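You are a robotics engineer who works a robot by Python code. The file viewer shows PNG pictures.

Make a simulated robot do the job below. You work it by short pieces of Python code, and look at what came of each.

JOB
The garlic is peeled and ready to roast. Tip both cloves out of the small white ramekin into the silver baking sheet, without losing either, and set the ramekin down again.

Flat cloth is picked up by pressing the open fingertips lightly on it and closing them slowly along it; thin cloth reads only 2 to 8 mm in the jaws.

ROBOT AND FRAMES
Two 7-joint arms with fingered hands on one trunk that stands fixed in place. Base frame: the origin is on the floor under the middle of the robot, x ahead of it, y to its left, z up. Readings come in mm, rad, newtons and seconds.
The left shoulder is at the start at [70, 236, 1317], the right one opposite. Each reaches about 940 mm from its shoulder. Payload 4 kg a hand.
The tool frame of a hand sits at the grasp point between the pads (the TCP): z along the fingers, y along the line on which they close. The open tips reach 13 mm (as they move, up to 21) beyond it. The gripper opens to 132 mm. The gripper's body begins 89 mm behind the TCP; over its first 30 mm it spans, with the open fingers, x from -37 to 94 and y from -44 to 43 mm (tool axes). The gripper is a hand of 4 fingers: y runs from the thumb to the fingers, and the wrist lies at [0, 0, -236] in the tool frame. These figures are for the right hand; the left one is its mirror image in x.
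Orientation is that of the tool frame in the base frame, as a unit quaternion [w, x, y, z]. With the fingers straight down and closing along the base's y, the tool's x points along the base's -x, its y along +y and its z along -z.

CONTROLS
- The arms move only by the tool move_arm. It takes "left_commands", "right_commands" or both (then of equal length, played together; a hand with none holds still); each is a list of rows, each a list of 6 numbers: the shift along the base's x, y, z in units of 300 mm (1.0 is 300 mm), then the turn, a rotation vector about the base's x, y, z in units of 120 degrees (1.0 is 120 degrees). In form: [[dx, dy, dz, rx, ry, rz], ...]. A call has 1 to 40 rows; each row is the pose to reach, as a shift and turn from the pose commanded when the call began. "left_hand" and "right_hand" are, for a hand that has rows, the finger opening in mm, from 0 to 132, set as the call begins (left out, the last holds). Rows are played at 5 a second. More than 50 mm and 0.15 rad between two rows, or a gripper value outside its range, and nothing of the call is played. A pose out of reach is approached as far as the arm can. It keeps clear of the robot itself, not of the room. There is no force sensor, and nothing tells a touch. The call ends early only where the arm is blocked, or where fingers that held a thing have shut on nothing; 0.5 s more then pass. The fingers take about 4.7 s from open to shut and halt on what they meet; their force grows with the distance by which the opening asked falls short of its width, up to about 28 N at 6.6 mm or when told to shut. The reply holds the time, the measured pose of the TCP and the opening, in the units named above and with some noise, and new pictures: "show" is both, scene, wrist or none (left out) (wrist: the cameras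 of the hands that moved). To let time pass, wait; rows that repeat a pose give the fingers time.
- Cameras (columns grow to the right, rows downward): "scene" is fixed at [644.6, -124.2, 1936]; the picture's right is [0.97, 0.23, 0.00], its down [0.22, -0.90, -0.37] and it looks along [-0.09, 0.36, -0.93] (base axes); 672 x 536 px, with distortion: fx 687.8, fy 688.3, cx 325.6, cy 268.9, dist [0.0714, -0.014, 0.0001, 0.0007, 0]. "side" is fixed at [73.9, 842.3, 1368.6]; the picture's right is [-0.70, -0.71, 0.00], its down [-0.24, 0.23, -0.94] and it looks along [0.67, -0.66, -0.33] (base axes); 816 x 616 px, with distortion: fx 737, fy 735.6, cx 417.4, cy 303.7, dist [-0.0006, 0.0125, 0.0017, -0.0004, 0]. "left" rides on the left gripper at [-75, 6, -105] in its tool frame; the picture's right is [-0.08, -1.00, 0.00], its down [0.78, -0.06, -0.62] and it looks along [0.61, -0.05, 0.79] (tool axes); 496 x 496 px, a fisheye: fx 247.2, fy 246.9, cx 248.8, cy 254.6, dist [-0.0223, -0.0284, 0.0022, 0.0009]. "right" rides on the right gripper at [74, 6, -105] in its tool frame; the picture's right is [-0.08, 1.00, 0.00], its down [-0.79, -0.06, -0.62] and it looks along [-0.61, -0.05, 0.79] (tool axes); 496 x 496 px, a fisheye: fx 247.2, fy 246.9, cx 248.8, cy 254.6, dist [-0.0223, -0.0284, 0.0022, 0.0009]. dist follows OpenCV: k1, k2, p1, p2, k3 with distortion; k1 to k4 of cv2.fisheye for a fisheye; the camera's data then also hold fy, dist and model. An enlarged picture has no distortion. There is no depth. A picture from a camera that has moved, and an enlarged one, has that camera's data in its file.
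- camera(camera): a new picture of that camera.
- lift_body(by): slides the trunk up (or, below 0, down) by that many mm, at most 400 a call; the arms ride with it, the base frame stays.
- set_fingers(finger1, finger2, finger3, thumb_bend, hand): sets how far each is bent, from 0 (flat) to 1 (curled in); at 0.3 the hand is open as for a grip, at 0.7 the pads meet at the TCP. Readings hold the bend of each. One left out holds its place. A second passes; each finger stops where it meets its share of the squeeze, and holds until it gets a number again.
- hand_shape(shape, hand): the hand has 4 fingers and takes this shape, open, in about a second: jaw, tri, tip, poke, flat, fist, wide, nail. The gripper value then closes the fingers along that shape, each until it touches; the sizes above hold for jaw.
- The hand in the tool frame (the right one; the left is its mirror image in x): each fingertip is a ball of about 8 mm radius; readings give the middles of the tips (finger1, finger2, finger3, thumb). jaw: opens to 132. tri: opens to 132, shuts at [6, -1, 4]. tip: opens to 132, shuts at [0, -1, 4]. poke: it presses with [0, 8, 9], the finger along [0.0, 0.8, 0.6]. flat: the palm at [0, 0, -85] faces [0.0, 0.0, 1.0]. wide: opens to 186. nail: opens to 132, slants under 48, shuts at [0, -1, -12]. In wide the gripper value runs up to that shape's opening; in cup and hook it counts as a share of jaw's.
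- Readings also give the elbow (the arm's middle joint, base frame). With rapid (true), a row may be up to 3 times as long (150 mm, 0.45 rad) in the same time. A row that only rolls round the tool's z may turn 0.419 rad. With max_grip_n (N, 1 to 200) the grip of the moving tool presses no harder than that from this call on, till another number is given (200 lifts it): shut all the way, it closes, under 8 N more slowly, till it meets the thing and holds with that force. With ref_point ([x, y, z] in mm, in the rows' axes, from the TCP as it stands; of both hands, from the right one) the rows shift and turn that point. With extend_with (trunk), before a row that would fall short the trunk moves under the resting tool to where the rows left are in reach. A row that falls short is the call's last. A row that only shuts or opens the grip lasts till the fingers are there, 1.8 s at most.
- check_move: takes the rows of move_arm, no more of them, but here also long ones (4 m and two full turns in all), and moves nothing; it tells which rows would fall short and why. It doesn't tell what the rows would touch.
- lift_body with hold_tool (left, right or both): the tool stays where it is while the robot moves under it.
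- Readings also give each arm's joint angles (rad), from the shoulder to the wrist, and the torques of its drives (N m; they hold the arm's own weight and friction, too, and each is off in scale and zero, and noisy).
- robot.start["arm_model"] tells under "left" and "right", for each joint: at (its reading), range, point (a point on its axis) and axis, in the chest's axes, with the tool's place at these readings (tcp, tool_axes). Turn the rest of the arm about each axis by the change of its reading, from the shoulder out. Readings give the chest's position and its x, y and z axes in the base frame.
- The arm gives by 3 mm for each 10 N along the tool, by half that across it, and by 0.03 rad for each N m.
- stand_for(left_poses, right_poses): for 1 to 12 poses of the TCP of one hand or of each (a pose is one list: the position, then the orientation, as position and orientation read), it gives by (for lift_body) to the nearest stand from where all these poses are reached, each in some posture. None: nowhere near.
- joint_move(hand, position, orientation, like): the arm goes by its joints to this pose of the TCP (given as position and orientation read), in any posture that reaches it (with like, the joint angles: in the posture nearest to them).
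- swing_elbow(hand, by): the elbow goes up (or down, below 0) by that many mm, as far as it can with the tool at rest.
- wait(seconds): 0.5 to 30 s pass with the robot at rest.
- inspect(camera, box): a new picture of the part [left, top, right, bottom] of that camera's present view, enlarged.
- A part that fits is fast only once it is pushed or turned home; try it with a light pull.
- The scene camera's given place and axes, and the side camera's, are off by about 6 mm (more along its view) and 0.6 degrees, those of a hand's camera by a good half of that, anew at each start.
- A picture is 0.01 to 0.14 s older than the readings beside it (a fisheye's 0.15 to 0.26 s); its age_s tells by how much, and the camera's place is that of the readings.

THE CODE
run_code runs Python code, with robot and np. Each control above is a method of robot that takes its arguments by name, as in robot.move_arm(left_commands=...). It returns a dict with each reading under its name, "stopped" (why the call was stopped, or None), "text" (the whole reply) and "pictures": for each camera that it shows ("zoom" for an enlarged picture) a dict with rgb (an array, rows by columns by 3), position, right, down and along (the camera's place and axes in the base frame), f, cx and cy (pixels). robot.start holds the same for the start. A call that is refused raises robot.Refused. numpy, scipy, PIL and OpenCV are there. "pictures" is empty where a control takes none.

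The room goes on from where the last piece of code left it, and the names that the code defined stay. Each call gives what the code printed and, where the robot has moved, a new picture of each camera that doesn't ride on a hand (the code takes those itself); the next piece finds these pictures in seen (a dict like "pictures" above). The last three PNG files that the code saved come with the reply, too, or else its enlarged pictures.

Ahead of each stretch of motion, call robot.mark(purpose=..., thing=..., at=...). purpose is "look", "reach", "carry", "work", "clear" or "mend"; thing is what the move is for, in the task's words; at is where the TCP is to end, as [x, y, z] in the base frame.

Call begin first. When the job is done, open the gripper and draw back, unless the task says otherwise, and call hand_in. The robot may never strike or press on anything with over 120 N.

Request:
begin()

```text
The code runs in /workdir/runs/start0.
t: 0.0
left_position: [249.4, 326.3, 1272.9]
left_orientation: [-0.001, 0.0, 1.0, -0.001]
left_finger_gap: 131.8
left_shape: jaw
left_bend: [0.3, 0.3, 0.3, 0.3]
left_fingertips: [[-23.0, 74.5, 4.2], [-0.3, 73.6, 5.1], [23.9, 74.2, 5.1], [0.0, -75.7, 4.7]]
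left_joint angles: [0.517, 2.423, 0.243, 2.505, -1.22, 1.086, -2.129]
left_joint torques: [0.59, 7.36, 3.25, -7.0, -0.01, -0.01, 0.03]
left_elbow: [-34.7, 458.3, 1566.4]
right_position: [487.1, 7.3, 1237.0]
right_orientation: [0.0, 0.0, 1.0, 0.001]
right_finger_gap: 131.9
right_shape: jaw
right_bend: [0.3, 0.3, 0.3, 0.3]
right_fingertips: [[22.4, 74.2, 6.1], [0.0, 73.6, 5.4], [-22.7, 74.1, 5.1], [0.0, -75.0, 4.3]]
right_joint angles: [2.278, 0.131, -1.798, 1.564, -1.461, 0.7, 1.389]
right_joint torques: [18.52, 5.57, 8.17, -5.24, 0.33, 0.19, 0.3]
right_elbow: [339.2, -249.2, 1539.7]
trunk travel left (down, up): [-796.0, 144.0]
chest position: [3.8, 2.0, 1317.3]
chest axes: [[1.0, 0.0004, -0.0022], [-0.0004, 1.0, -0.0013], [0.0022, 0.0013, 1.0]]
at 0 s; pictures: scene, side
```

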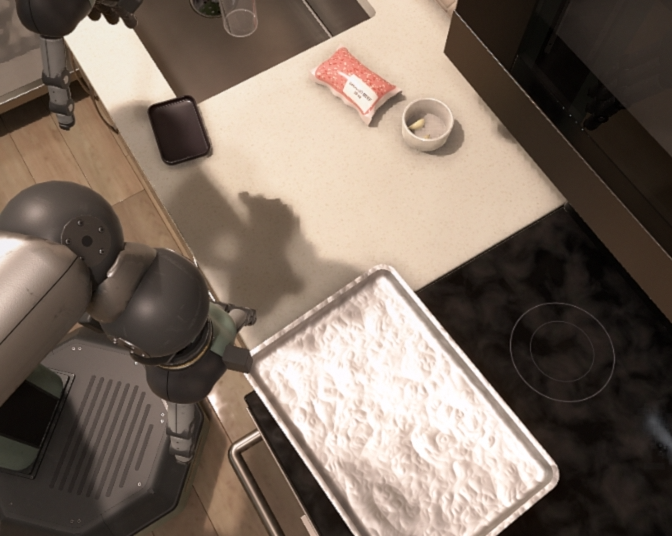

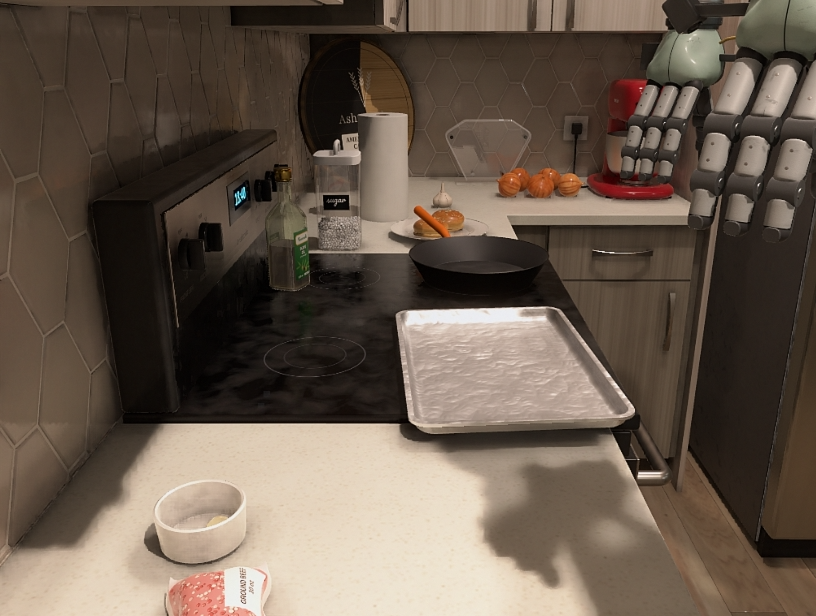

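```python
from PIL import Image
import cv2, json
print(robot.start.keys())
for k,v in robot.start['pictures'].items():
    print(k,{a:(b if a!='rgb' else b.shape) for a,b in v.items()})
print(robot.start['arm_model'])
z1=robot.inspect(camera='scene',box=[380,80,480,170])
z2=robot.inspect(camera='side',box=[130,460,270,580])
for z in (z1,z2):
    print({a:(b if a!='rgb' else b.shape) for a,b in z['pictures']['zoom'].items()})
Image.fromarray(z1['pictures']['zoom']['rgb']).save('z1.png')
Image.fromarray(z2['pictures']['zoom']['rgb']).save('z2.png')
```

```text
dict_keys(['stopped', 'text', 't', 'left_position', 'left_orientation', 'left_finger_gap', 'left_shape', 'left_bend', 'left_fingertips', 'left_joint angles', 'left_joint torques', 'left_elbow', 'right_position', 'right_orientation', 'right_finger_gap', 'right_shape', 'right_bend', 'right_fingertips', 'right_joint angles', 'right_joint torques', 'right_elbow', 'trunk travel left (down, up)', 'chest position', 'chest axes', 'pictures', 'arm_model'])
scene {'position': array([ 644.6, -124.2, 1936. ]), 'right': array([0.9724, 0.2332, 0.    ]), 'down': array([ 0.2162, -0.9016, -0.3748]), 'along': array([-0.0874,  0.3644, -0.9271]), 'f': 687.8, 'cx': 325.6, 'cy': 268.9, 'fy': 688.3, 'dist': array([ 0.0714, -0.014 ,  0.0001,  0.0007,  0.    ]), 'model': 'radial', 'age_s': 0.077, 'rgb': (536, 672, 3)}
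right {'position': array([ 410.8,   13.6, 1342.7]), 'right': array([ 0.0761,  0.9971, -0.0014]), 'down': array([ 0.7853, -0.0591,  0.6163]), 'along': array([ 0.6144, -0.048 , -0.7875]), 'f': 247.2, 'cx': 248.8, 'cy': 254.6, 'fy': 246.9, 'dist': array([-0.0223, -0.0284,  0.0022,  0.0009]), 'model': 'fisheye', 'age_s': 0.241, 'rgb': (496, 496, 3)}
left {'position': array([ 323.8,  332.8, 1377.1]), 'right': array([ 0.0783, -0.9969,  0.0025]), 'down': array([-0.7844, -0.06  ,  0.6173]), 'along': array([-0.6153, -0.0503, -0.7867]), 'f': 247.2, 'cx': 248.8, 'cy': 254.6, 'fy': 246.9, 'dist': array([-0.0223, -0.0284,  0.0022,  0.0009]), 'model': 'fisheye', 'age_s': 0.237, 'rgb': (496, 496, 3)}
side {'position': array([  73.9,  842.3, 1368.6]), 'right': array([-0.7027, -0.7115,  0.    ]), 'down': array([-0.2375,  0.2345, -0.9427]), 'along': array([ 0.6707, -0.6624, -0.3338]), 'f': 737.0, 'cx': 417.4, 'cy': 303.7, 'fy': 735.6, 'dist': array([-0.0006,  0.0125,  0.0017, -0.0004,  0.    ]), 'model': 'radial', 'age_s': 0.041, 'rgb': (616, 816, 3)}
{'left': {'at': [0.51627, 2.42304, 0.24225, 2.50437, -1.22051, 1.08629, -2.12843], 'range': [[-1.15192, 2.96706], [-0.40143, 2.56563], [-2.56563, 2.56563], [0.03491, 2.51327], [-1.46608, 1.46608], [-2.00713, 2.00713], [-3.00197, 3.00197]], 'point': [[67.2, 160.6, 0.6], [67.2, 233.8, 0.7], [28.3, 302.3, 68.9], [-38.4, 456.5, 247.5], [185.4, 285.9, 230.9], [244.5, 322.7, 194.6], [244.6, 322.8, 139.6]], 'axis': [[0.0, -1.0, -0.0013], [0.8686, -0.0006, 0.4956], [0.373, -0.6575, -0.6546], [0.525, 0.7313, -0.4353], [-0.393, -0.2454, -0.8862], [-0.529, 0.8486, -0.0004], [-0.0025, -0.0011, 1.0]], 'slides': [False, False, False, False, False, False, False], 'tcp': [245.1, 323.0, -41.8], 'tool_axes': [[-1.0, 0.0003, -0.0025], [0.0003, 1.0, 0.0011], [0.0025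, 0.0011, -1.0]]}, 'right': {'at': [2.27835, 0.13107, -1.79734, 1.56347, -1.46014, 0.69988, 1.38998], 'range': [[-1.15192, 2.96706], [-0.40143, 2.56563], [-2.56563, 2.56563], [0.03491, 2.51327], [-1.46608, 1.46608], [-2.00713, 2.00713], [-3.00197, 3.00197]], 'point': [[67.2, -163.9, 0.2], [67.2, -237.2, 0.1], [145.5, -250.9, 67.4], [336.0, -252.5, 221.8], [429.2, 13.5, 219.2], [479.1, 4.6, 159.3], [479.3, 4.7, 104.4]], 'axis': [[0.0, -1.0, -0.0013], [0.6516, 0.001, -0.7586], [0.752, -0.1315, 0.6459], [-0.6127, 0.2218, 0.7586], [0.7502, -0.1386, 0.6465], [0.1794, 0.9838, 0.0028], [0.0036, 0.0021, -1.0]], 'slides': [False, False, False, False, False, False, False], 'tcp': [480.0, 5.1, -77.0], 'tool_axes': [[-1.0, -0.0004, -0.0036], [-0.0004, 1.0, 0.0021], [0.0036, 0.0021, -1.0]]}}
{'position': array([ 644.6, -124.2, 1936. ]), 'right': array([0.9724, 0.2332, 0.    ]), 'down': array([ 0.2162, -0.9016, -0.3748]), 'along': array([-0.0874,  0.3644, -0.9271]), 'f': 4138.8, 'cx': -288.7, 'cy': 1129.2, 'age_s': 0.077, 'rgb': (538, 672, 3)}
{'position': array([  73.9,  842.3, 1368.6]), 'right': array([-0.7027, -0.7115,  0.    ]), 'down': array([-0.2375,  0.2345, -0.9427]), 'along': array([ 0.6707, -0.6624, -0.3338]), 'f': 3760.8, 'cx': 1515.4, 'cy': -797.0, 'age_s': 0.041, 'rgb': (612, 816, 3)}
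at 0 s; pictures: z1.png, z2.png
```

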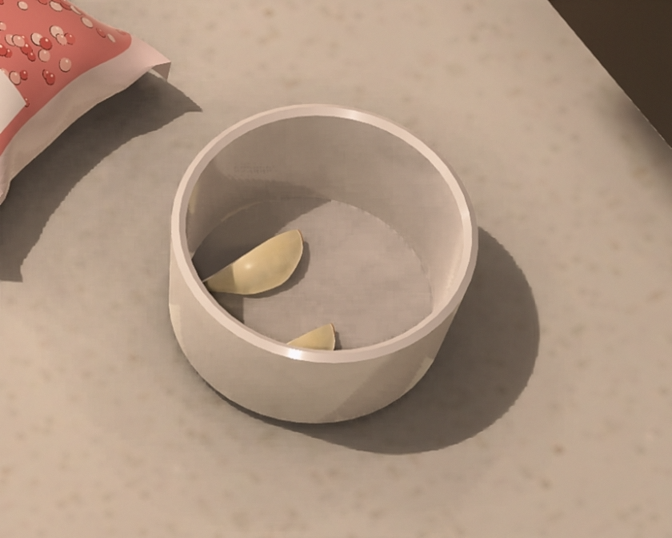

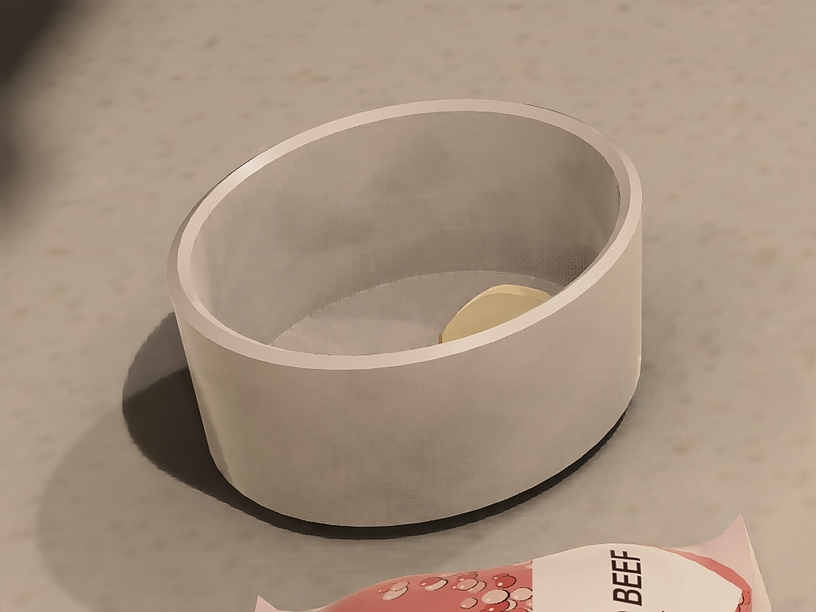

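```python
from scipy.optimize import least_squares
from scipy.spatial.transform import Rotation as Rot
def ray(c,u,v):
    f=c['f'];fy=c.get('fy',f)
    K=np.array([[f,0,c['cx']],[0,fy,c['cy']],[0,0,1.]])
    p=np.array([[[u,v]]],float)
    if c.get('model')=='fisheye': q=cv2.fisheye.undistortPoints(p,K,np.array(c['dist'],float))[0,0]
    elif c.get('model')=='radial': q=cv2.undistortPoints(p,K,np.array(c['dist'],float))[0,0]
    else: q=[(u-c['cx'])/f,(v-c['cy'])/fy]
    d=q[0]*np.array(c['right'])+q[1]*np.array(c['down'])+np.array(c['along'])
    return np.array(c['position'],float),d/np.linalg.norm(d)
def proj(c,P):
    P=np.atleast_2d(P)-c['position']
    X=np.stack([P@c['right'],P@c['down'],P@c['along']],1)
    f=c['f'];fy=c.get('fy',f)
    K=np.array([[f,0,c['cx']],[0,fy,c['cy']],[0,0,1.]])
    if c.get('model')=='fisheye': return cv2.fisheye.projectPoints(X[None],np.zeros(3),np.zeros(3),K,np.array(c['dist'],float))[0][0]
    d=np.array(c['dist'],float) if c.get('model')=='radial' else np.zeros(5)
    return cv2.projectPoints(X,np.zeros(3),np.zeros(3),K,d)[0][:,0]
def onz(c,u,v,z):
    o,d=ray(c,u,v);return o+d*(z-o[2])/d[2]
def tri(*rs):
    A=np.zeros((3,3));b=np.zeros(3)
    for o,d in rs:
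        M=np.eye(3)-np.outer(d,d);A+=M;b+=M@o
    p=np.linalg.solve(A,b)
    return p,[round(float(np.linalg.norm(np.cross(p-o,d))),1) for o,d in rs]
np.set_printoptions(precision=3,suppress=True)
S=robot.start['pictures']['scene'];D=robot.start['pictures']['side']
Z1=z1['pictures']['zoom'];Z2=z2['pictures']['zoom']
rim1=[(325,104),(477,230),(171,228),(310,361),(220,133),(430,137),(440,318),(205,312)]
rim2=[(168,270),(642,200),(470,99),(330,369),(300,133),(520,334),(590,124),(215,346)]
def res(x):
    r=[]
    for c,pts in((Z1,rim1),(Z2,rim2)):
        for u,v in pts:
            p=onz(c,u,v,x[2]);r.append(np.hypot(*(p[:2]-x[:2]))-x[3])
    return r
s=least_squares(res,[600,500,960,45]);print(s.x,s.fun)
for c,pts in((Z1,rim1),(Z2,rim2)):
    for z in (950,960,970,980):
        P=np.array([onz(c,u,v,z) for u,v in pts])
        s2=least_squares(lambda x:np.hypot(*(P[:,:2]-x[:2]).T)-x[2],[*P[:,:2].mean(0),45]);print(z,s2.x)
print('sheet',tri(ray(S,386,264),ray(D,416,430)),tri(ray(S,559,478),ray(D,397,311)))
print('stove corner',tri(ray(S,566,204),ray(D,178,421)))
Image.fromarray(robot.start['pictures']['right']['rgb']).resize((992,992)).save('a.png')
Image.fromarray(robot.start['pictures']['left']['rgb']).resize((992,992)).save('b.png')
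Image.fromarray(S['rgb']).resize((1344,1072)).save('c.png')
```

```text
[653.858 567.988 949.136  43.4  ] [ 0.889  2.079 -2.554 -1.562 -0.817  3.979 -0.271 -2.022 -3.359  2.852
 -0.256 -0.235 -2.439  2.961  1.779 -1.025]
950 [655.746 569.306  43.276]
960 [655.633 562.273  42.837]
970 [655.52  555.239  42.398]
980 [655.407 548.206  41.959]
950 [650.059 566.468  43.263]
960 [636.295 573.057  42.23 ]
970 [622.531 579.647  41.196]
980 [608.767 586.236  40.163]
sheet (array([636.311, 296.842, 931.972]), [5.7, 5.7]) (array([934.636,  41.041, 939.237]), [0.1, 0.1])
stove corner (array([899.897, 473.196, 913.115]), [10.2, 10.2])
at 0 s; pictures: a.png, b.png, c.png
```

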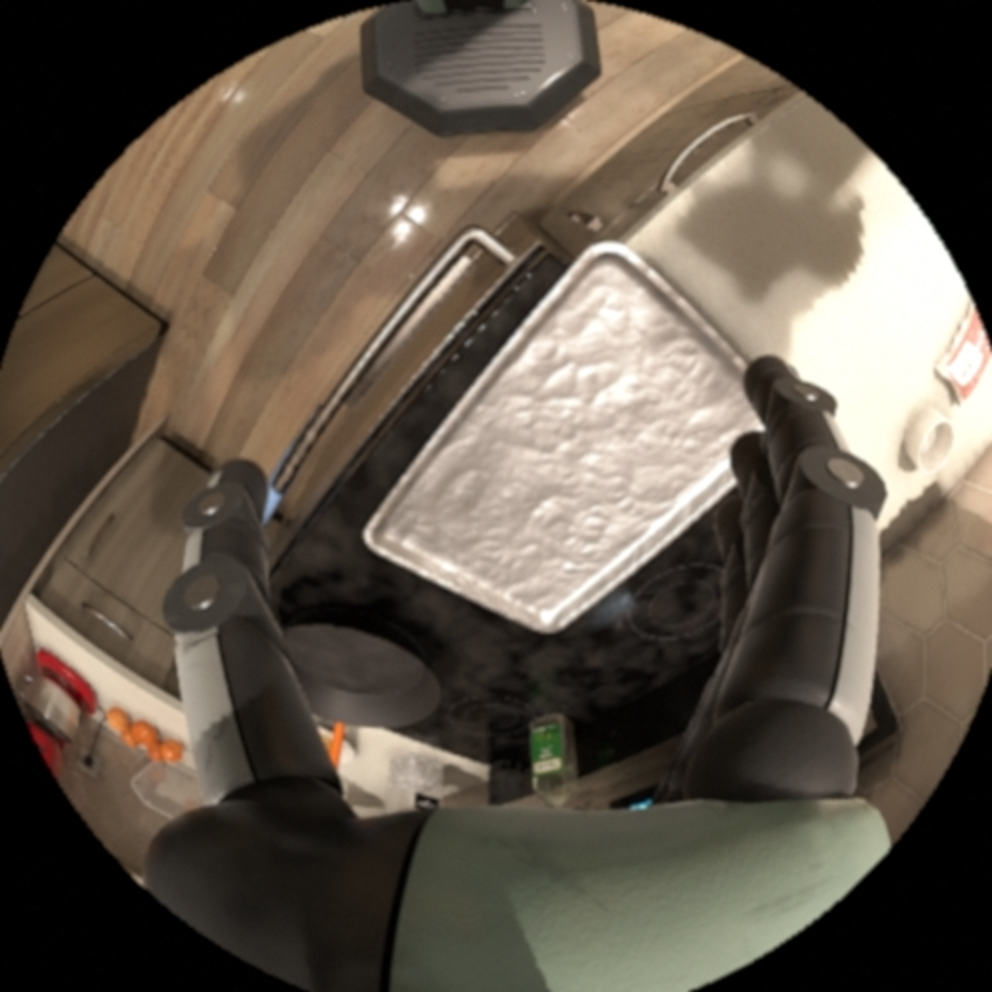

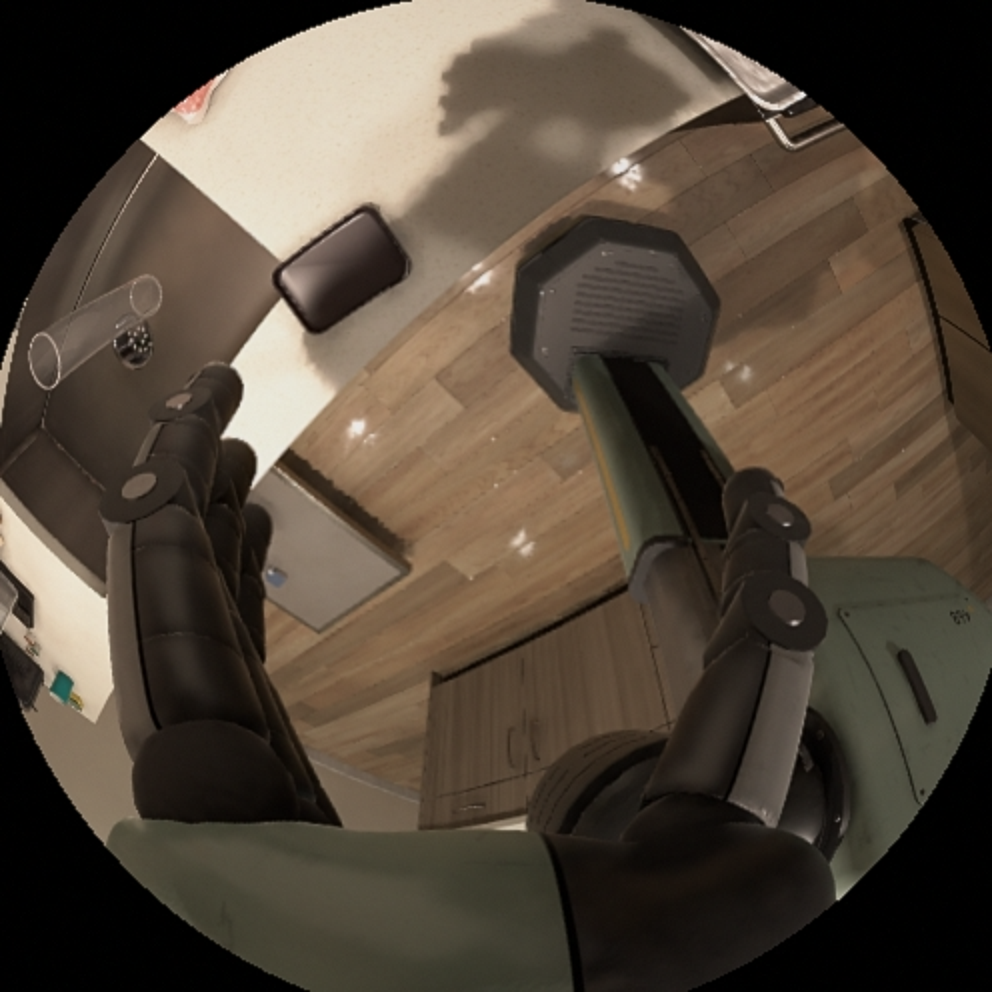

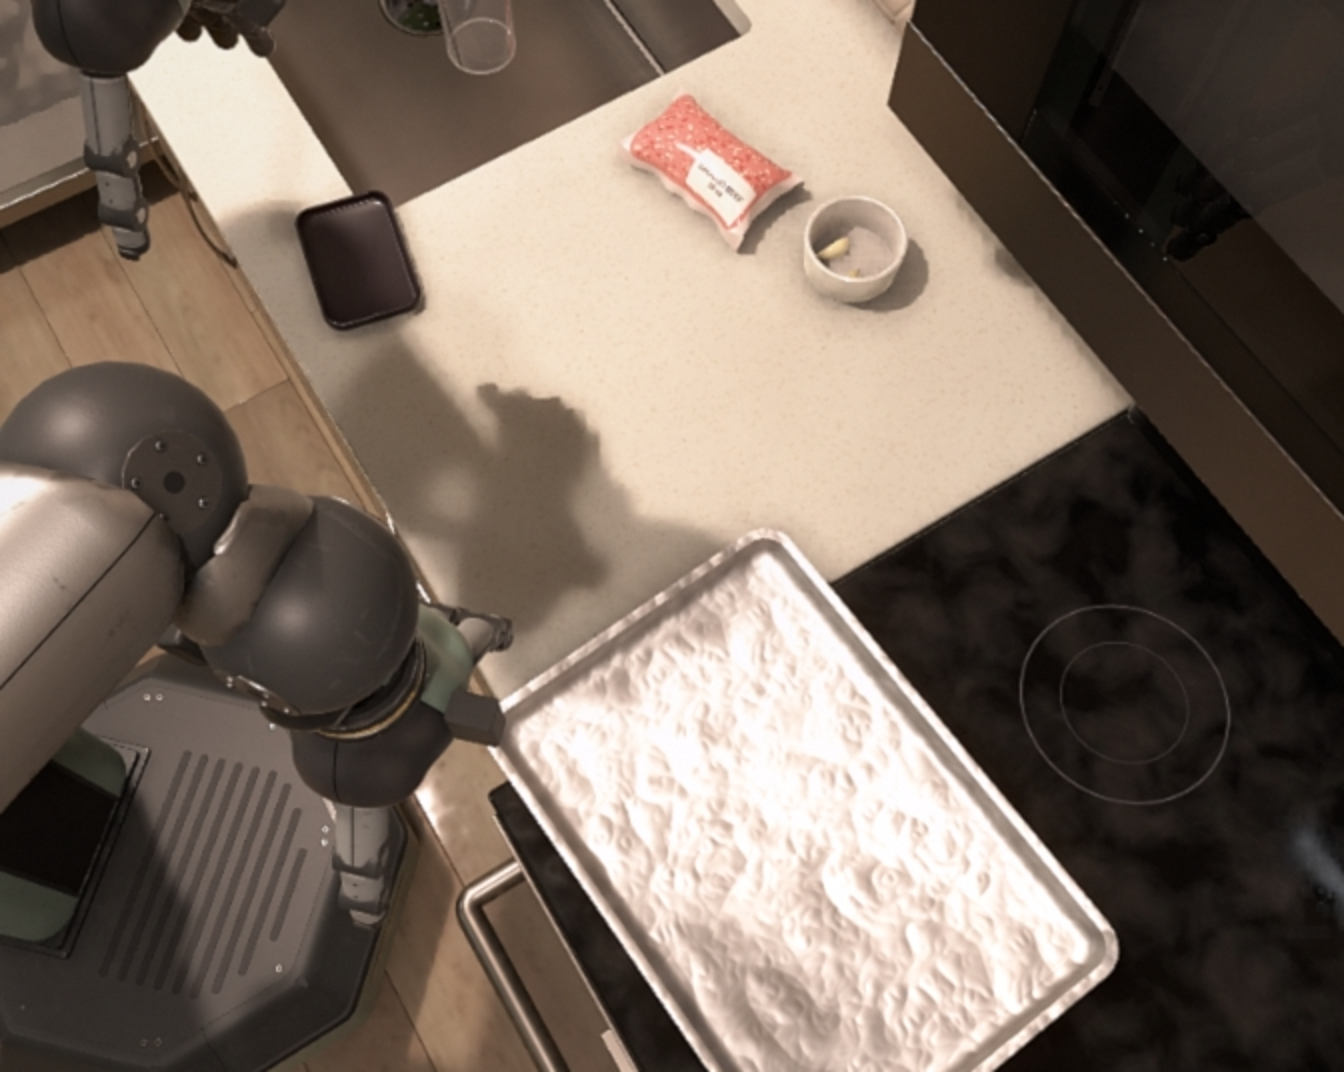

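```python
z3=robot.inspect(camera='right',box=[420,150,496,260])['pictures']['zoom']
z4=robot.inspect(camera='side',box=[0,0,420,320])['pictures']['zoom']
z5=robot.inspect(camera='side',box=[380,280,680,470])['pictures']['zoom']
for z in (z3,z4,z5): print({a:(b if a!='rgb' else b.shape) for a,b in z.items()})
Image.fromarray(z3['rgb']).save('a.png');Image.fromarray(z4['rgb']).save('b.png');Image.fromarray(z5['rgb']).save('c.png')
# base of ramekin
for c,pts,cen in((Z1,[(310,423),(240,406),(390,402)],[655.7,569.3]),(Z2,[(370,526),(500,504),(270,508),(600,440)],[650,566.5])):
    for z in (895,900,905,910):
        print(z,[round(np.hypot(*(onz(c,u,v,z)[:2]-cen)),1) for u,v in pts])
```

```text
{'position': array([ 410.8,   13.6, 1342.7]), 'right': array([ 0.076,  0.997, -0.001]), 'down': array([ 0.785, -0.059,  0.616]), 'along': array([ 0.614, -0.048, -0.787]), 'f': 227.1, 'cx': 8.7, 'cy': 487.0, 'age_s': 0.241, 'rgb': (496, 496, 3)}
{'position': array([  73.9,  842.3, 1368.6]), 'right': array([-0.703, -0.712,  0.   ]), 'down': array([-0.237,  0.234, -0.943]), 'along': array([ 0.671, -0.662, -0.334]), 'f': 1404.2, 'cx': 794.1, 'cy': 580.7, 'age_s': 0.041, 'rgb': (612, 816, 3)}
{'position': array([  73.9,  842.3, 1368.6]), 'right': array([-0.703, -0.712,  0.   ]), 'down': array([-0.237,  0.234, -0.943]), 'along': array([ 0.671, -0.662, -0.334]), 'f': 2003.8, 'cx': 101.5, 'cy': 112.2, 'age_s': 0.041, 'rgb': (612, 816, 3)}
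895 [np.float64(29.1), np.float64(29.6), np.float64(33.8)]
900 [np.float64(32.1), np.float64(32.5), np.float64(35.2)]
905 [np.float64(35.2), np.float64(35.5), np.float64(36.9)]
910 [np.float64(38.3), np.float64(38.5), np.float64(38.7)]
895 [np.float64(18.3), np.float64(17.9), np.float64(30.8), np.float64(30.9)]
900 [np.float64(23.3), np.float64(23.5), np.float64(31.5), np.float64(31.5)]
905 [np.float64(29.0), np.float64(29.5), np.float64(33.5), np.float64(33.6)]
910 [np.float64(35.0), np.float64(35.7), np.float64(36.7), np.float64(36.8)]
at 0 s; pictures: a.png, b.png, c.png
```

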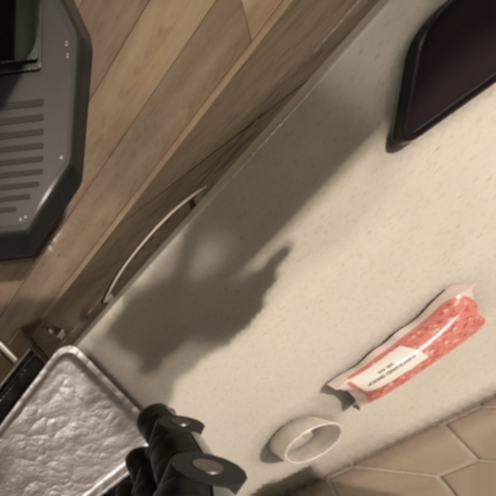

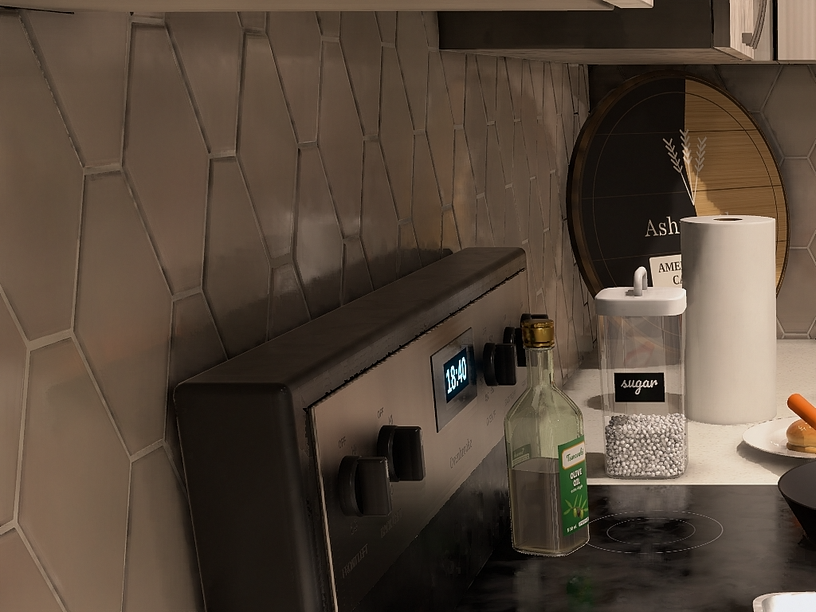

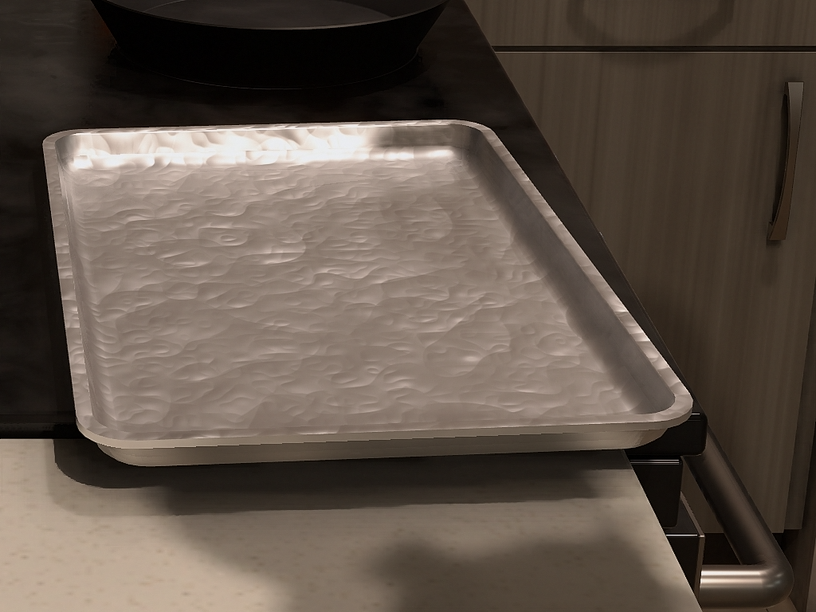

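```python
Rc=robot.start['pictures']['right'];Lc=robot.start['pictures']['left']
c1=np.array([655.7,569.3,950]);c2=np.array([650.06,566.5,950])
def rr(c,p): 
    d=p-c['position'];return np.array(c['position']),d/np.linalg.norm(d)
print(tri(rr(S,c1),rr(D,c2),ray(z3,313,443)), tri(rr(S,c1),ray(z3,313,443)), tri(rr(D,c2),ray(z3,313,443)))
zc=907
print('wall',onz(D,0,560,zc),onz(D,124,422,zc))
print('front',onz(D,612,432,zc),onz(D,692,612,zc),onz(S,65,35,zc),onz(S,210,295,zc))
print('beef',[onz(S,u/2,v/2,zc+15) for u,v in((622,143),(686,94),(803,181),(737,250))])
print('tray',[onz(S,u/2,v/2,zc+15) for u,v in((297,212),(385,190),(422,305),(333,330))])
print('sheet S',[onz(S,u/2,v/2,935) for u,v in((770,522),(1128,958),(478,722))])
print('sheet D',[onz(z5,u,v,935) for u,v in((78,441),(42,130),(705,419),(482,119))])
print('sheet R',[onz(Rc,u/2,v/2,935) for u,v in((606,236),(358,540),(548,637))])
print('stove',onz(S,566,204,zc),onz(S,416,290,zc),onz(D,124,422,zc),onz(D,400,422,zc))
for z in (1350,1380,1400,1420): print('cab',z,onz(S,445,52,z),onz(S,672,320,z),onz(S,456,10,z),onz(S,672,268,z))
for u,v in((654,6),(0,12),(730,56),(440,48)): print(ray(z4,u,v)[1])
z6=robot.inspect(camera='scene',box=[290,20,500,190])['pictures']['zoom']
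Image.fromarray(z6['rgb']).save('a.png')
z7=robot.inspect(camera='side',box=[590,0,816,260])['pictures']['zoom']
Image.fromarray(z7['rgb']).save('b.png')
z8=robot.inspect(camera='scene',box=[400,0,672,330])['pictures']['zoom']
Image.fromarray(np.clip((z8['rgb']/255.)**0.5*255,0,255).astype(np.uint8)).save('c.png')
```

```text
(array([652.794, 567.993, 951.788]), [2.9, 3.5, 2.7]) (array([654.217, 569.62 , 952.146]), [2.1, 2.1]) (array([650.095, 567.812, 952.923]), [2.5, 2.5])
wall [762.319 716.574 907.   ] [942.006 516.812 907.   ]
front [485.315  92.071 907.   ] [270.682 316.288 907.   ] [-25.747 618.729 907.   ] [379.649 194.084 907.   ]
beef [array([434.882, 638.069, 922.   ]), array([478.452, 703.509, 922.   ]), array([600.069, 635.68 , 922.   ]), array([558.567, 552.691, 922.   ])]
tray [array([177.364, 499.976, 922.   ]), array([244.545, 540.224, 922.   ]), array([309.758, 436.345, 922.   ]), array([244.322, 395.31 , 922.   ])]
sheet S [array([638.133, 304.129, 935.   ]), array([942.684,  42.171, 935.   ]), array([459.467,  95.773, 935.   ])]
sheet D [array([641.963, 295.889, 935.   ]), array([947.572,  32.324, 935.   ]), array([457.227,  79.831, 935.   ]), array([ 764.135, -182.788,  935.   ])]
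sheet R [array([456.303,  97.183, 935.   ]), array([ 761.387, -172.998,  935.   ]), array([954.418,  40.293, 935.   ])]
stove [908.768 486.403 907.   ] [695.933 278.604 907.   ] [942.006 516.812 907.   ] [691.337 264.026 907.   ]
cab 1350 [ 653.488  372.127 1350.   ] [ 895.976  129.997 1350.   ] [ 655.222  428.574 1350.   ] [ 893.48   179.983 1350.   ]
cab 1380 [ 653.033  346.717 1380.   ] [ 883.107  116.983 1380.   ] [ 654.678  400.275 1380.   ] [ 880.739  164.41  1380.   ]
cab 1400 [ 652.73   329.778 1400.   ] [ 874.528  108.307 1400.   ] [ 654.316  381.409 1400.   ] [ 872.245  154.028 1400.   ]
cab 1420 [ 652.427  312.838 1420.   ] [ 865.949   99.632 1420.   ] [ 653.953  362.543 1420.   ] [ 863.751  143.647 1420.   ]
[ 0.772 -0.633  0.048]
[ 0.956 -0.291  0.039]
[ 0.741 -0.672  0.017]
[ 0.854 -0.52   0.022]
at 0 s; pictures: a.png, b.png, c.png
```

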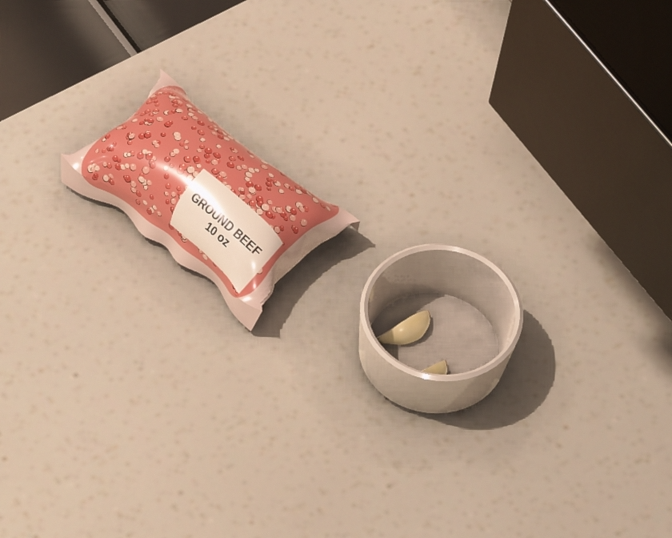

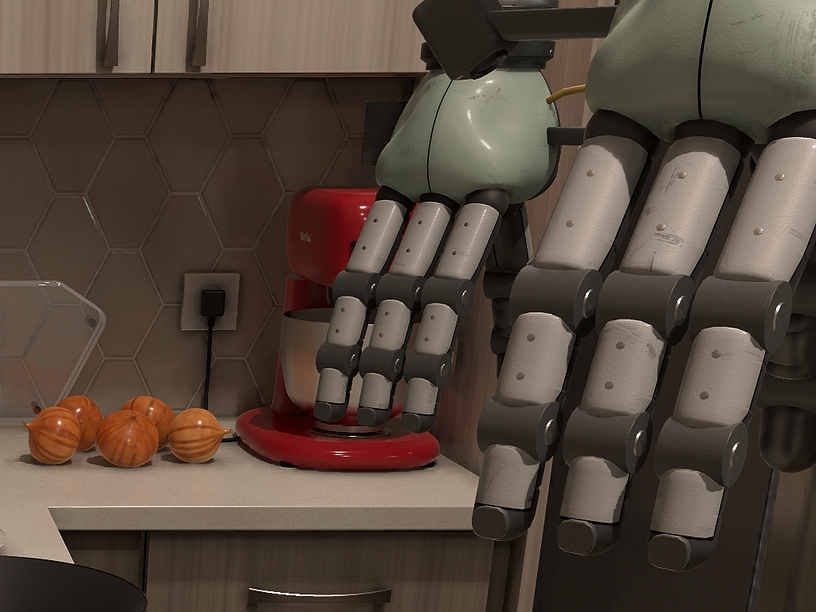

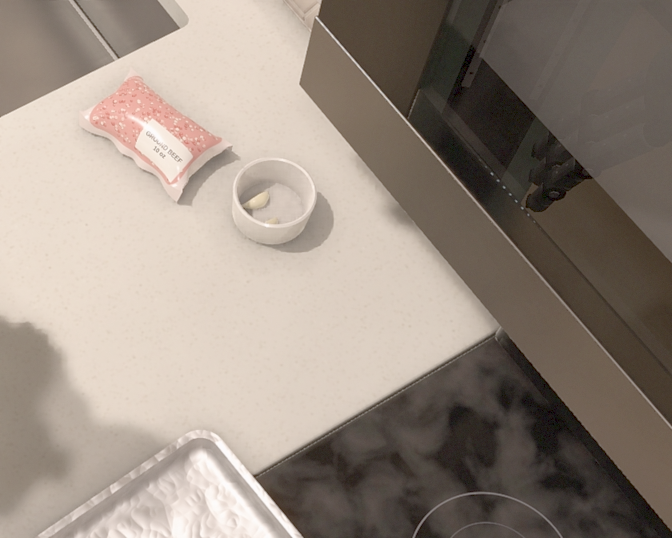

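```python
print('pack front',tri(ray(z6,252,330),ray(Z2,742,513)),'back',tri(ray(Z1,171,63),ray(Z2,258,597)))
def Rq(q): return Rot.from_quat([q[1],q[2],q[3],q[0]])
def qR(R): q=R.as_quat();return [float(q[3]),float(q[0]),float(q[1]),float(q[2])]
p0=np.array(robot.start['left_position']);R0=Rq(robot.start['left_orientation'])
def intool(c,u,v,x,p=p0,R=R0):
    o,d=ray(c,u,v);o=R.inv().apply(o-p);d=R.inv().apply(d);return o+d*(x-o[0])/d[0]
print('f1 pip',intool(Lc,138/2,486/2,-35),'dip',intool(Lc,178/2,401/2,-33),'tip',intool(Lc,215/2,390/2,-23))
print('th pip',intool(Lc,786/2,607/2,-12),'dip',intool(Lc,780/2,516/2,-10),'tip',intool(Lc,750/2,492/2,0))
Rdown=Rot.from_matrix(np.diag([-1.,1,-1]))
def ori(head,pitch,roll=0):
    return Rot.from_euler('z',head,degrees=True)*Rot.from_euler('y',-(90-pitch),degrees=True)*Rdown*Rot.from_euler('z',roll,degrees=True)
print(ori(0,0,0).as_matrix(),ori(0,0,90).as_matrix())
def rows(poses,p,R):
    return [[*((np.array(P)-p)/300).tolist(),*((Q*R.inv()).as_rotvec()/np.radians(120)).tolist()] for P,Q in poses]
for head in (35,45,60):
    Rg=ori(head,45);G=np.array([653,568,935])-Rg.apply([0,0,12])
    ps=[(G-Rg.apply([0,0,100]),Rg),(G,Rg),(G+[0,0,90],Rg),([690,100,1030],ori(-10,45)),([690,90,1020],ori(-10,20,70)),([690,80,1015],ori(-10,0,130)),([690,80,1020],ori(-10,0,165))]
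    r=robot.check_move(left_commands=rows(ps,p0,R0));print(head,r)
```

```text
pack front (array([560.356, 551.459, 926.606]), [2.3, 2.3]) back (array([600.646, 626.96 , 930.786]), [2.4, 2.4])
f1 pip [-35.     59.706 -53.754] dip [-33.     73.011 -20.011] tip [-23.     79.677   6.644]
th pip [-12.    -55.933 -50.31 ] dip [-10.    -71.731 -17.525] tip [  0.    -77.691   7.303]
[[-0.  0.  1.]
 [ 0.  1.  0.]
 [-1.  0. -0.]] [[ 0.  0.  1.]
 [ 1.  0.  0.]
 [-0.  1. -0.]]
35 {'stopped': None, 'text': 'left hand would fall short: row 4, 5, 6, 7 (row 4: joint 1, 2 at its end (1 is at the shoulder); short by 83.0 mm and 0.14 rad; another posture of the arm reaches the last pose; with extend_with the robot looks for a place from which the rows are in reach)\nleft fingertips at the last pose, as now bent (base frame): [[681.0, 2.0, 1017.0], [682.0, 7.0, 1040.0], [683.0, 13.0, 1062.0], [707.0, 150.0, 1001.0]]', 'left hand would fall short': 'row 4, 5, 6, 7 (row 4: joint 1, 2 at its end (1 is at the shoulder); short by 83.0 mm and 0.14 rad; another posture of the arm reaches the last pose; with extend_with the robot looks for a place from which the rows are in reach)', 'left fingertips at the last pose, as now bent (base frame)': [[681.0, 2.0, 1017.0], [682.0, 7.0, 1040.0], [683.0, 13.0, 1062.0], [707.0, 150.0, 1001.0]], 'pictures': {}}
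45 {'stopped': None, 'text': 'left hand would fall short: row 4, 5, 6, 7 (row 4: joint 1, 2 at its end (1 is at the shoulder); short by 95.0 mm and 0.192 rad; another posture of the arm reaches the last pose; with extend_with the robot looks for a place from which the rows are in reach)\nleft fingertips at the last pose, as now bent (base frame): [[681.0, 2.0, 1017.0], [682.0, 7.0, 1040.0], [683.0, 13.0, 1062.0], [707.0, 150.0, 1001.0]]', 'left hand would fall short': 'row 4, 5, 6, 7 (row 4: joint 1, 2 at its end (1 is at the shoulder); short by 95.0 mm and 0.192 rad; another posture of the arm reaches the last pose; with extend_with the robot looks for a place from which the rows are in reach)', 'left fingertips at the last pose, as now bent (base frame)': [[681.0, 2.0, 1017.0], [682.0, 7.0, 1040.0], [683.0, 13.0, 1062.0], [707.0, 150.0, 1001.0]], 'pictures': {}}
60 {'stopped': None, 'text': 'left hand would fall short: row 2, 4, 5, 6, 7 (row 2: joint 1, 2 at its end (1 is at the shoulder); short by 34.0 mm and 0.0 rad; another posture of the arm reaches the last pose; with extend_with the robot looks for a place from which the rows are in reach)\nleft fingertips at the last pose, as now bent (base frame): [[681.0, 2.0, 1017.0], [682.0, 7.0, 1040.0], [683.0, 13.0, 1062.0], [707.0, 150.0, 1001.0]]', 'left hand would fall short': 'row 2, 4, 5, 6, 7 (row 2: joint 1, 2 at its end (1 is at the shoulder); short by 34.0 mm and 0.0 rad; another posture of the arm reaches the last pose; with extend_with the robot looks for a place from which the rows are in reach)', 'left fingertips at the last pose, as now bent (base frame)': [[681.0, 2.0, 1017.0], [682.0, 7.0, 1040.0], [683.0, 13.0, 1062.0], [707.0, 150.0, 1001.0]], 'pictures': {}}
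at 0 s; pictures: scene, side
```

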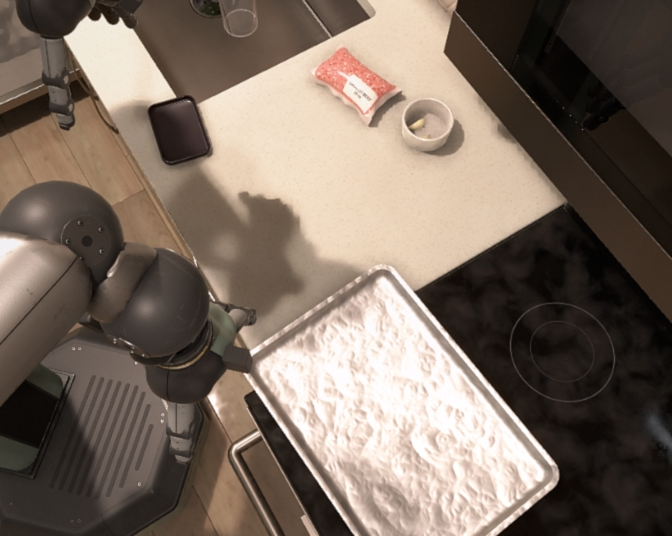

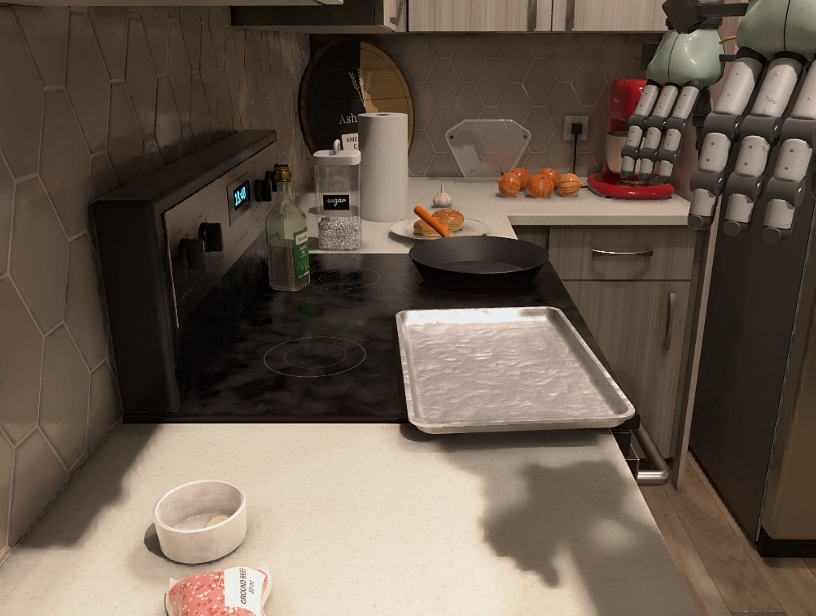

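```python
AM=robot.start['arm_model']
chest=np.array(robot.start['chest position']);CA=np.array(robot.start['chest axes']).T
def fk(q,side='left',dz=0):
    m=AM[side];R=np.eye(3);t=np.zeros(3);pts=[];axs=[]
    for i in range(7):
        p=np.array(m['point'][i]);a=np.array(m['axis'][i]);a=a/np.linalg.norm(a)
        pts.append(R@p+t);axs.append(R@a)
        Ri=Rot.from_rotvec(a*(q[i]-m['at'][i])).as_matrix()
        t=R@(p-Ri@p)+t;R=R@Ri
    P=R@np.array(m['tcp'])+t;T=R@np.array(m['tool_axes']).T
    c=chest+[0,0,dz]
    return CA@P+c,Rot.from_matrix(CA@T),np.array(pts)@CA.T+c,np.array(axs)@CA.T
q0=np.array(robot.start['left_joint angles']);print(fk(q0)[0],p0,fk(q0)[2])
lim=np.array(AM['left']['range'])
def ik(P,R,qs,w=0.0,dz=0):
    def f(q):
        p,r,_,_=fk(q,dz=dz);return np.r_[(p-P)/100,(r*R.inv()).as_rotvec()*3,w*(q-qs)]
    s=least_squares(f,np.clip(qs,lim[:,0]+1e-3,lim[:,1]-1e-3),bounds=(lim[:,0],lim[:,1]),max_nfev=60)
    return s.x,np.linalg.norm(s.fun[:6])
rng=np.random.default_rng(0)
def allik(P,R,n=40):
    out=[]
    for i in range(n):
        q,e=ik(np.array(P,float),R,rng.uniform(lim[:,0],lim[:,1]),0.001)
        if e<0.01: out.append(q)
    out.sort(key=lambda q:q[1])
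    for q in out: print(q.round(2),fk(q)[2][3].round())
Rg=ori(45,45);G=np.array([653,568,935])-Rg.apply([0,0,12])
print('grasp');allik(G,Rg)
print('over');allik([690,100,1030],ori(-10,45))
print('pour');allik([690,80,1015],ori(-10,0,150))
```

```text
[ 248.716  324.936 1274.606] [ 249.4  326.3 1272.9] [[  70.937  162.628 1317.543]
 [  70.908  235.828 1317.548]
 [  32.082  304.404 1385.714]
 [ -34.426  458.8   1564.217]
 [ 189.284  288.102 1547.419]
 [ 248.368  324.819 1511.007]
 [ 248.409  324.876 1456.007]]
grasp
[ 1.12 -0.37  1.4   1.53  0.66 -0.52  0.09] [ 375.  140. 1176.]
[ 1.48 -0.32  1.93  1.55  0.43 -0.37 -0.27] [ 407.  154. 1275.]
[ 1.7  -0.19  2.26  1.57  0.24 -0.3  -0.52] [ 416.  193. 1340.]
[ 1.75 -0.15  2.35  1.57  0.18 -0.29 -0.59] [ 416.  207. 1356.]
[ 1.86 -0.01  2.57  1.57  0.03 -0.28 -0.78] [ 412.  250. 1391.]
[ 0.51 -0.    0.45  1.5   0.85 -0.99  0.94] [ 264.  249. 1028.]
[ 0.3   0.36  0.11  1.55  0.45 -1.23  1.76] [ 198.  361. 1018.]
[ 0.27  0.47  0.07  1.57  0.2  -1.26  2.09] [ 183.  394. 1028.]
[ 0.26  0.5   0.05  1.57  0.11 -1.26  2.2 ] [ 180.  404. 1032.]
[ 0.26  0.52  0.05  1.57  0.06 -1.26  2.26] [ 179.  409. 1035.]
[ 0.26  0.6   0.01  1.57 -0.15 -1.26  2.51] [ 175.  431. 1048.]
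[ 0.27  0.66 -0.03  1.56 -0.32 -1.25  2.73] [ 175.  449. 1062.]
[ 0.28  0.68 -0.04  1.56 -0.35 -1.24  2.77] [ 176.  453. 1065.]
[ 0.29  0.7  -0.05  1.55 -0.4  -1.24  2.82] [ 176.  457. 1070.]
[ 0.31  0.76 -0.11  1.54 -0.52 -1.21  3.  ] [ 179.  472. 1085.]
[ 0.31  0.76 -0.11  1.54 -0.52 -1.21  3.  ] [ 179.  472. 1085.]
[ 0.31  0.76 -0.11  1.54 -0.52 -1.21  3.  ] [ 179.  472. 1085.]
[ 0.4   0.87 -0.27  1.52 -0.7  -1.15 -2.99] [ 187.  496. 1117.]
[ 1.88  0.89 -2.57  1.52 -0.69 -0.55 -1.76] [ 299.  496. 1364.]
[ 0.52  0.98 -0.49  1.51 -0.8  -1.07 -2.75] [ 198.  515. 1152.]
[ 0.58  1.01 -0.59  1.5  -0.82 -1.04 -2.67] [ 202.  521. 1165.]
[ 0.62  1.03 -0.66  1.5  -0.84 -1.02 -2.63] [ 205.  524. 1174.]
[ 0.78  1.08 -0.89  1.5  -0.86 -0.95 -2.49] [ 215.  531. 1201.]
[ 1.52  1.09 -1.94  1.5  -0.82 -0.72 -2.07] [ 257.  530. 1297.]
[ 1.28  1.12 -1.59  1.5  -0.85 -0.8  -2.2 ] [ 242.  535. 1265.]
[-1.15  2.45  0.25  1.54 -0.56 -0.44 -1.54] [ 332.  452. 1400.]
over
[ 0.48 -0.4  -0.14  1.72  1.2  -1.25  0.28] [ 245.   96. 1049.]
[ 0.48 -0.4  -0.14  1.72  1.2  -1.25  0.28] [ 245.   96. 1049.]
[ 0.48 -0.4  -0.14  1.72  1.2  -1.25  0.28] [ 245.   96. 1049.]
[ 0.45 -0.26 -0.26  1.74  1.08 -1.34  0.55] [ 244.  138. 1031.]
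[ 0.45 -0.26 -0.26  1.74  1.08 -1.34  0.55] [ 244.  138. 1031.]
[ 0.43 -0.18 -0.31  1.76  0.91 -1.38  0.78] [ 241.  163. 1022.]
[ 0.41 -0.1  -0.32  1.8   0.59 -1.41  1.13] [ 235.  191. 1013.]
[ 0.4  -0.08 -0.31  1.81  0.43 -1.42  1.28] [ 232.  200. 1010.]
[ 0.39 -0.04 -0.28  1.82  0.12 -1.43  1.57] [ 231.  214. 1009.]
[ 0.39 -0.02 -0.26  1.82 -0.01 -1.43  1.69] [ 232.  219. 1009.]
[ 0.4  -0.01 -0.24  1.82 -0.18 -1.43  1.85] [ 235.  226. 1010.]
[ 0.47  0.06 -0.2   1.78 -0.75 -1.4   2.4 ] [ 256.  250. 1022.]
[ 0.47  0.06 -0.2   1.78 -0.77 -1.4   2.41] [ 257.  251. 1023.]
[ 0.48  0.07 -0.2   1.78 -0.81 -1.39  2.46] [ 259.  254. 1025.]
[ 0.52  0.1  -0.22  1.76 -0.96 -1.37  2.64] [ 270.  265. 1033.]
[ 0.54  0.12 -0.23  1.75 -1.01 -1.36  2.7 ] [ 274.  271. 1036.]
[ 0.56  0.14 -0.25  1.74 -1.06 -1.35  2.77] [ 279.  277. 1040.]
[ 0.63  0.23 -0.35  1.72 -1.18 -1.28  3.  ] [ 295.  303. 1059.]
[ 0.63  0.23 -0.35  1.72 -1.18 -1.28  3.  ] [ 295.  303. 1059.]
[ 0.63  0.23 -0.35  1.72 -1.18 -1.28  3.  ] [ 295.  303. 1059.]
[ 2.09  0.27 -2.52  1.81 -0.46 -0.43 -1.89] [ 379.  310. 1464.]
[ 1.91  0.45 -2.23  1.79 -0.65 -0.51 -2.08] [ 382.  365. 1408.]
[ 1.9   0.46 -2.22  1.79 -0.66 -0.51 -2.09] [ 382.  367. 1405.]
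[ 1.86  0.49 -2.15  1.79 -0.7  -0.53 -2.13] [ 382.  375. 1392.]
[ 1.79  0.53 -2.04  1.78 -0.76 -0.57 -2.19] [ 381.  387. 1371.]
[ 1.21  0.6  -1.24  1.74 -1.07 -0.83 -2.58] [ 357.  408. 1219.]
[ 1.54  0.61 -1.7   1.76 -0.91 -0.67 -2.36] [ 374.  408. 1305.]
pour
[-0.01 -0.4   0.08  1.73 -0.25 -0.22 -1.4 ] [100. 102. 997.]
[-0.01 -0.36  0.04  1.73 -0.21 -0.21 -1.37] [ 99. 114. 992.]
[-0.01 -0.27 -0.05  1.74 -0.12 -0.2  -1.3 ] [100. 140. 983.]
[-0.01 -0.24 -0.09  1.74 -0.08 -0.2  -1.27] [100. 152. 980.]
[-0.   -0.23 -0.09  1.74 -0.08 -0.2  -1.26] [101. 153. 980.]
[ 0.04 -0.03 -0.3   1.74  0.13 -0.2  -1.09] [113. 217. 972.]
[ 0.06  0.05 -0.38  1.73  0.21 -0.21 -1.02] [122. 240. 972.]
[ 0.12  0.16 -0.52  1.73  0.33 -0.24 -0.92] [138. 276. 978.]
[ 0.13  0.18 -0.55  1.73  0.36 -0.24 -0.9 ] [142. 283. 979.]
[ 0.14  0.2  -0.57  1.73  0.38 -0.25 -0.88] [145. 288. 981.]
[ 0.22  0.31 -0.73  1.72  0.51 -0.29 -0.77] [169. 322. 994.]
[ 1.4   0.32 -2.57  1.59  1.36 -1.06  0.17] [ 397.  328. 1235.]
[ 1.39  0.33 -2.54  1.59  1.35 -1.04  0.15] [ 395.  332. 1231.]
[ 0.26  0.35 -0.8   1.71  0.56 -0.3  -0.73] [ 179.  334. 1001.]
[ 0.27  0.36 -0.81  1.71  0.57 -0.31 -0.72] [ 181.  336. 1002.]
[ 0.3   0.38 -0.86  1.71  0.6  -0.32 -0.69] [ 189.  344. 1008.]
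[ 0.51  0.5  -1.18  1.69  0.8  -0.42 -0.51] [ 235.  378. 1045.]
[ 0.66  0.55 -1.41  1.67  0.91 -0.5  -0.4 ] [ 266.  391. 1074.]
[ 0.69  0.55 -1.44  1.67  0.93 -0.51 -0.39] [ 271.  392. 1079.]
[ 0.71  0.56 -1.47  1.67  0.94 -0.52 -0.37] [ 275.  393. 1082.]
[ 0.73  0.56 -1.51  1.66  0.96 -0.54 -0.35] [ 280.  394. 1088.]
[ 0.89  0.56 -1.74  1.65  1.06 -0.63 -0.25] [ 309.  394. 1118.]
[ 0.77  0.56 -1.57  1.66  0.98 -0.56 -0.33] [ 287.  395. 1095.]
at 0 s; pictures: none, as the robot has not moved
```

```python
za=robot.inspect(camera='scene',box=[40,230,280,470])['pictures']['zoom']
zb=robot.inspect(camera='side',box=[640,0,816,110])['pictures']['zoom']
def bright(im,g=0.6): return np.clip((im/255.)**g*255,0,255).astype(np.uint8)
qr=np.array(robot.start['right_joint angles'])
_,_,ptsR,_=fk(qr,'right');print(ptsR)
im=bright(za['rgb']).copy()
for p in list(ptsR[4:])+[[487,7,1237],[487,7,1326],[487,7,1375]]:
    u,v=proj(za,np.array(p,float))[0];cv2.circle(im,(int(u),int(v)),3,(255,0,0),-1)
Image.fromarray(im).save('a.png');Image.fromarray(bright(zb['rgb'])).save('b.png')
HEAD,PITCH=50,50
Rg=ori(HEAD,PITCH);G=np.array([653,568,934])-Rg.apply([0,0,12])
Pre=G-Rg.apply([0,0,110])
qpre,e=ik(Pre,Rg,np.array([1.2,1.25,-1.5,1.9,-0.9,-0.8,-2.2]),0.002);print(qpre,e)
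for s in np.linspace(0,1,11):
    p,r,pts,_=fk(q0+(qpre-q0)*s);print(round(s,1),p.round(),r.apply([0,0,1]).round(2),pts[3].round(),pts[5].round())
```

```text
[[  71.066 -161.873 1317.565]
 [  71.095 -235.173 1317.561]
 [ 149.573 -248.747 1384.679]
 [ 340.48  -250.057 1538.58 ]
 [ 433.558   15.976 1535.147]
 [ 483.284    6.902 1475.129]
 [ 483.32     6.848 1420.228]]
[ 1.419  1.104 -1.461  1.707 -1.466 -0.764 -1.709] 3.2400322929652696e-06
0.0 [ 249.  325. 1275.] [ 0.  0. -1.] [ -34.  459. 1564.] [ 248.  325. 1511.]
0.1 [ 298.  355. 1275.] [ 0.17 -0.09 -0.98] [ -35.  495. 1525.] [ 257.  376. 1506.]
0.2 [ 342.  390. 1266.] [ 0.31 -0.14 -0.94] [ -27.  526. 1483.] [ 269.  423. 1488.]
0.3 [ 382.  426. 1245.] [ 0.4  -0.15 -0.9 ] [ -11.  551. 1442.] [ 288.  461. 1459.]
0.4 [ 420.  457. 1213.] [ 0.45 -0.13 -0.88] [  13.  569. 1402.] [ 313.  487. 1421.]
0.5 [ 454.  480. 1171.] [ 0.47 -0.08 -0.88] [  45.  580. 1366.] [ 343.  500. 1379.]
0.6 [ 485.  494. 1127.] [ 0.46 -0.02 -0.89] [  82.  584. 1337.] [ 378.  498. 1337.]
0.7 [ 515.  501. 1084.] [ 0.43  0.08 -0.9 ] [ 124.  581. 1314.] [ 413.  483. 1297.]
0.8 [ 543.  503. 1050.] [ 0.4   0.19 -0.89] [ 168.  570. 1299.] [ 447.  457. 1261.]
0.9 [ 571.  505. 1030.] [ 0.39  0.34 -0.85] [ 211.  554. 1292.] [ 478.  426. 1232.]
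1.0 [ 603.  508. 1027.] [ 0.41  0.49 -0.77] [ 253.  532. 1293.] [ 505.  391. 1209.]
at 0 s; pictures: a.png, b.png
```

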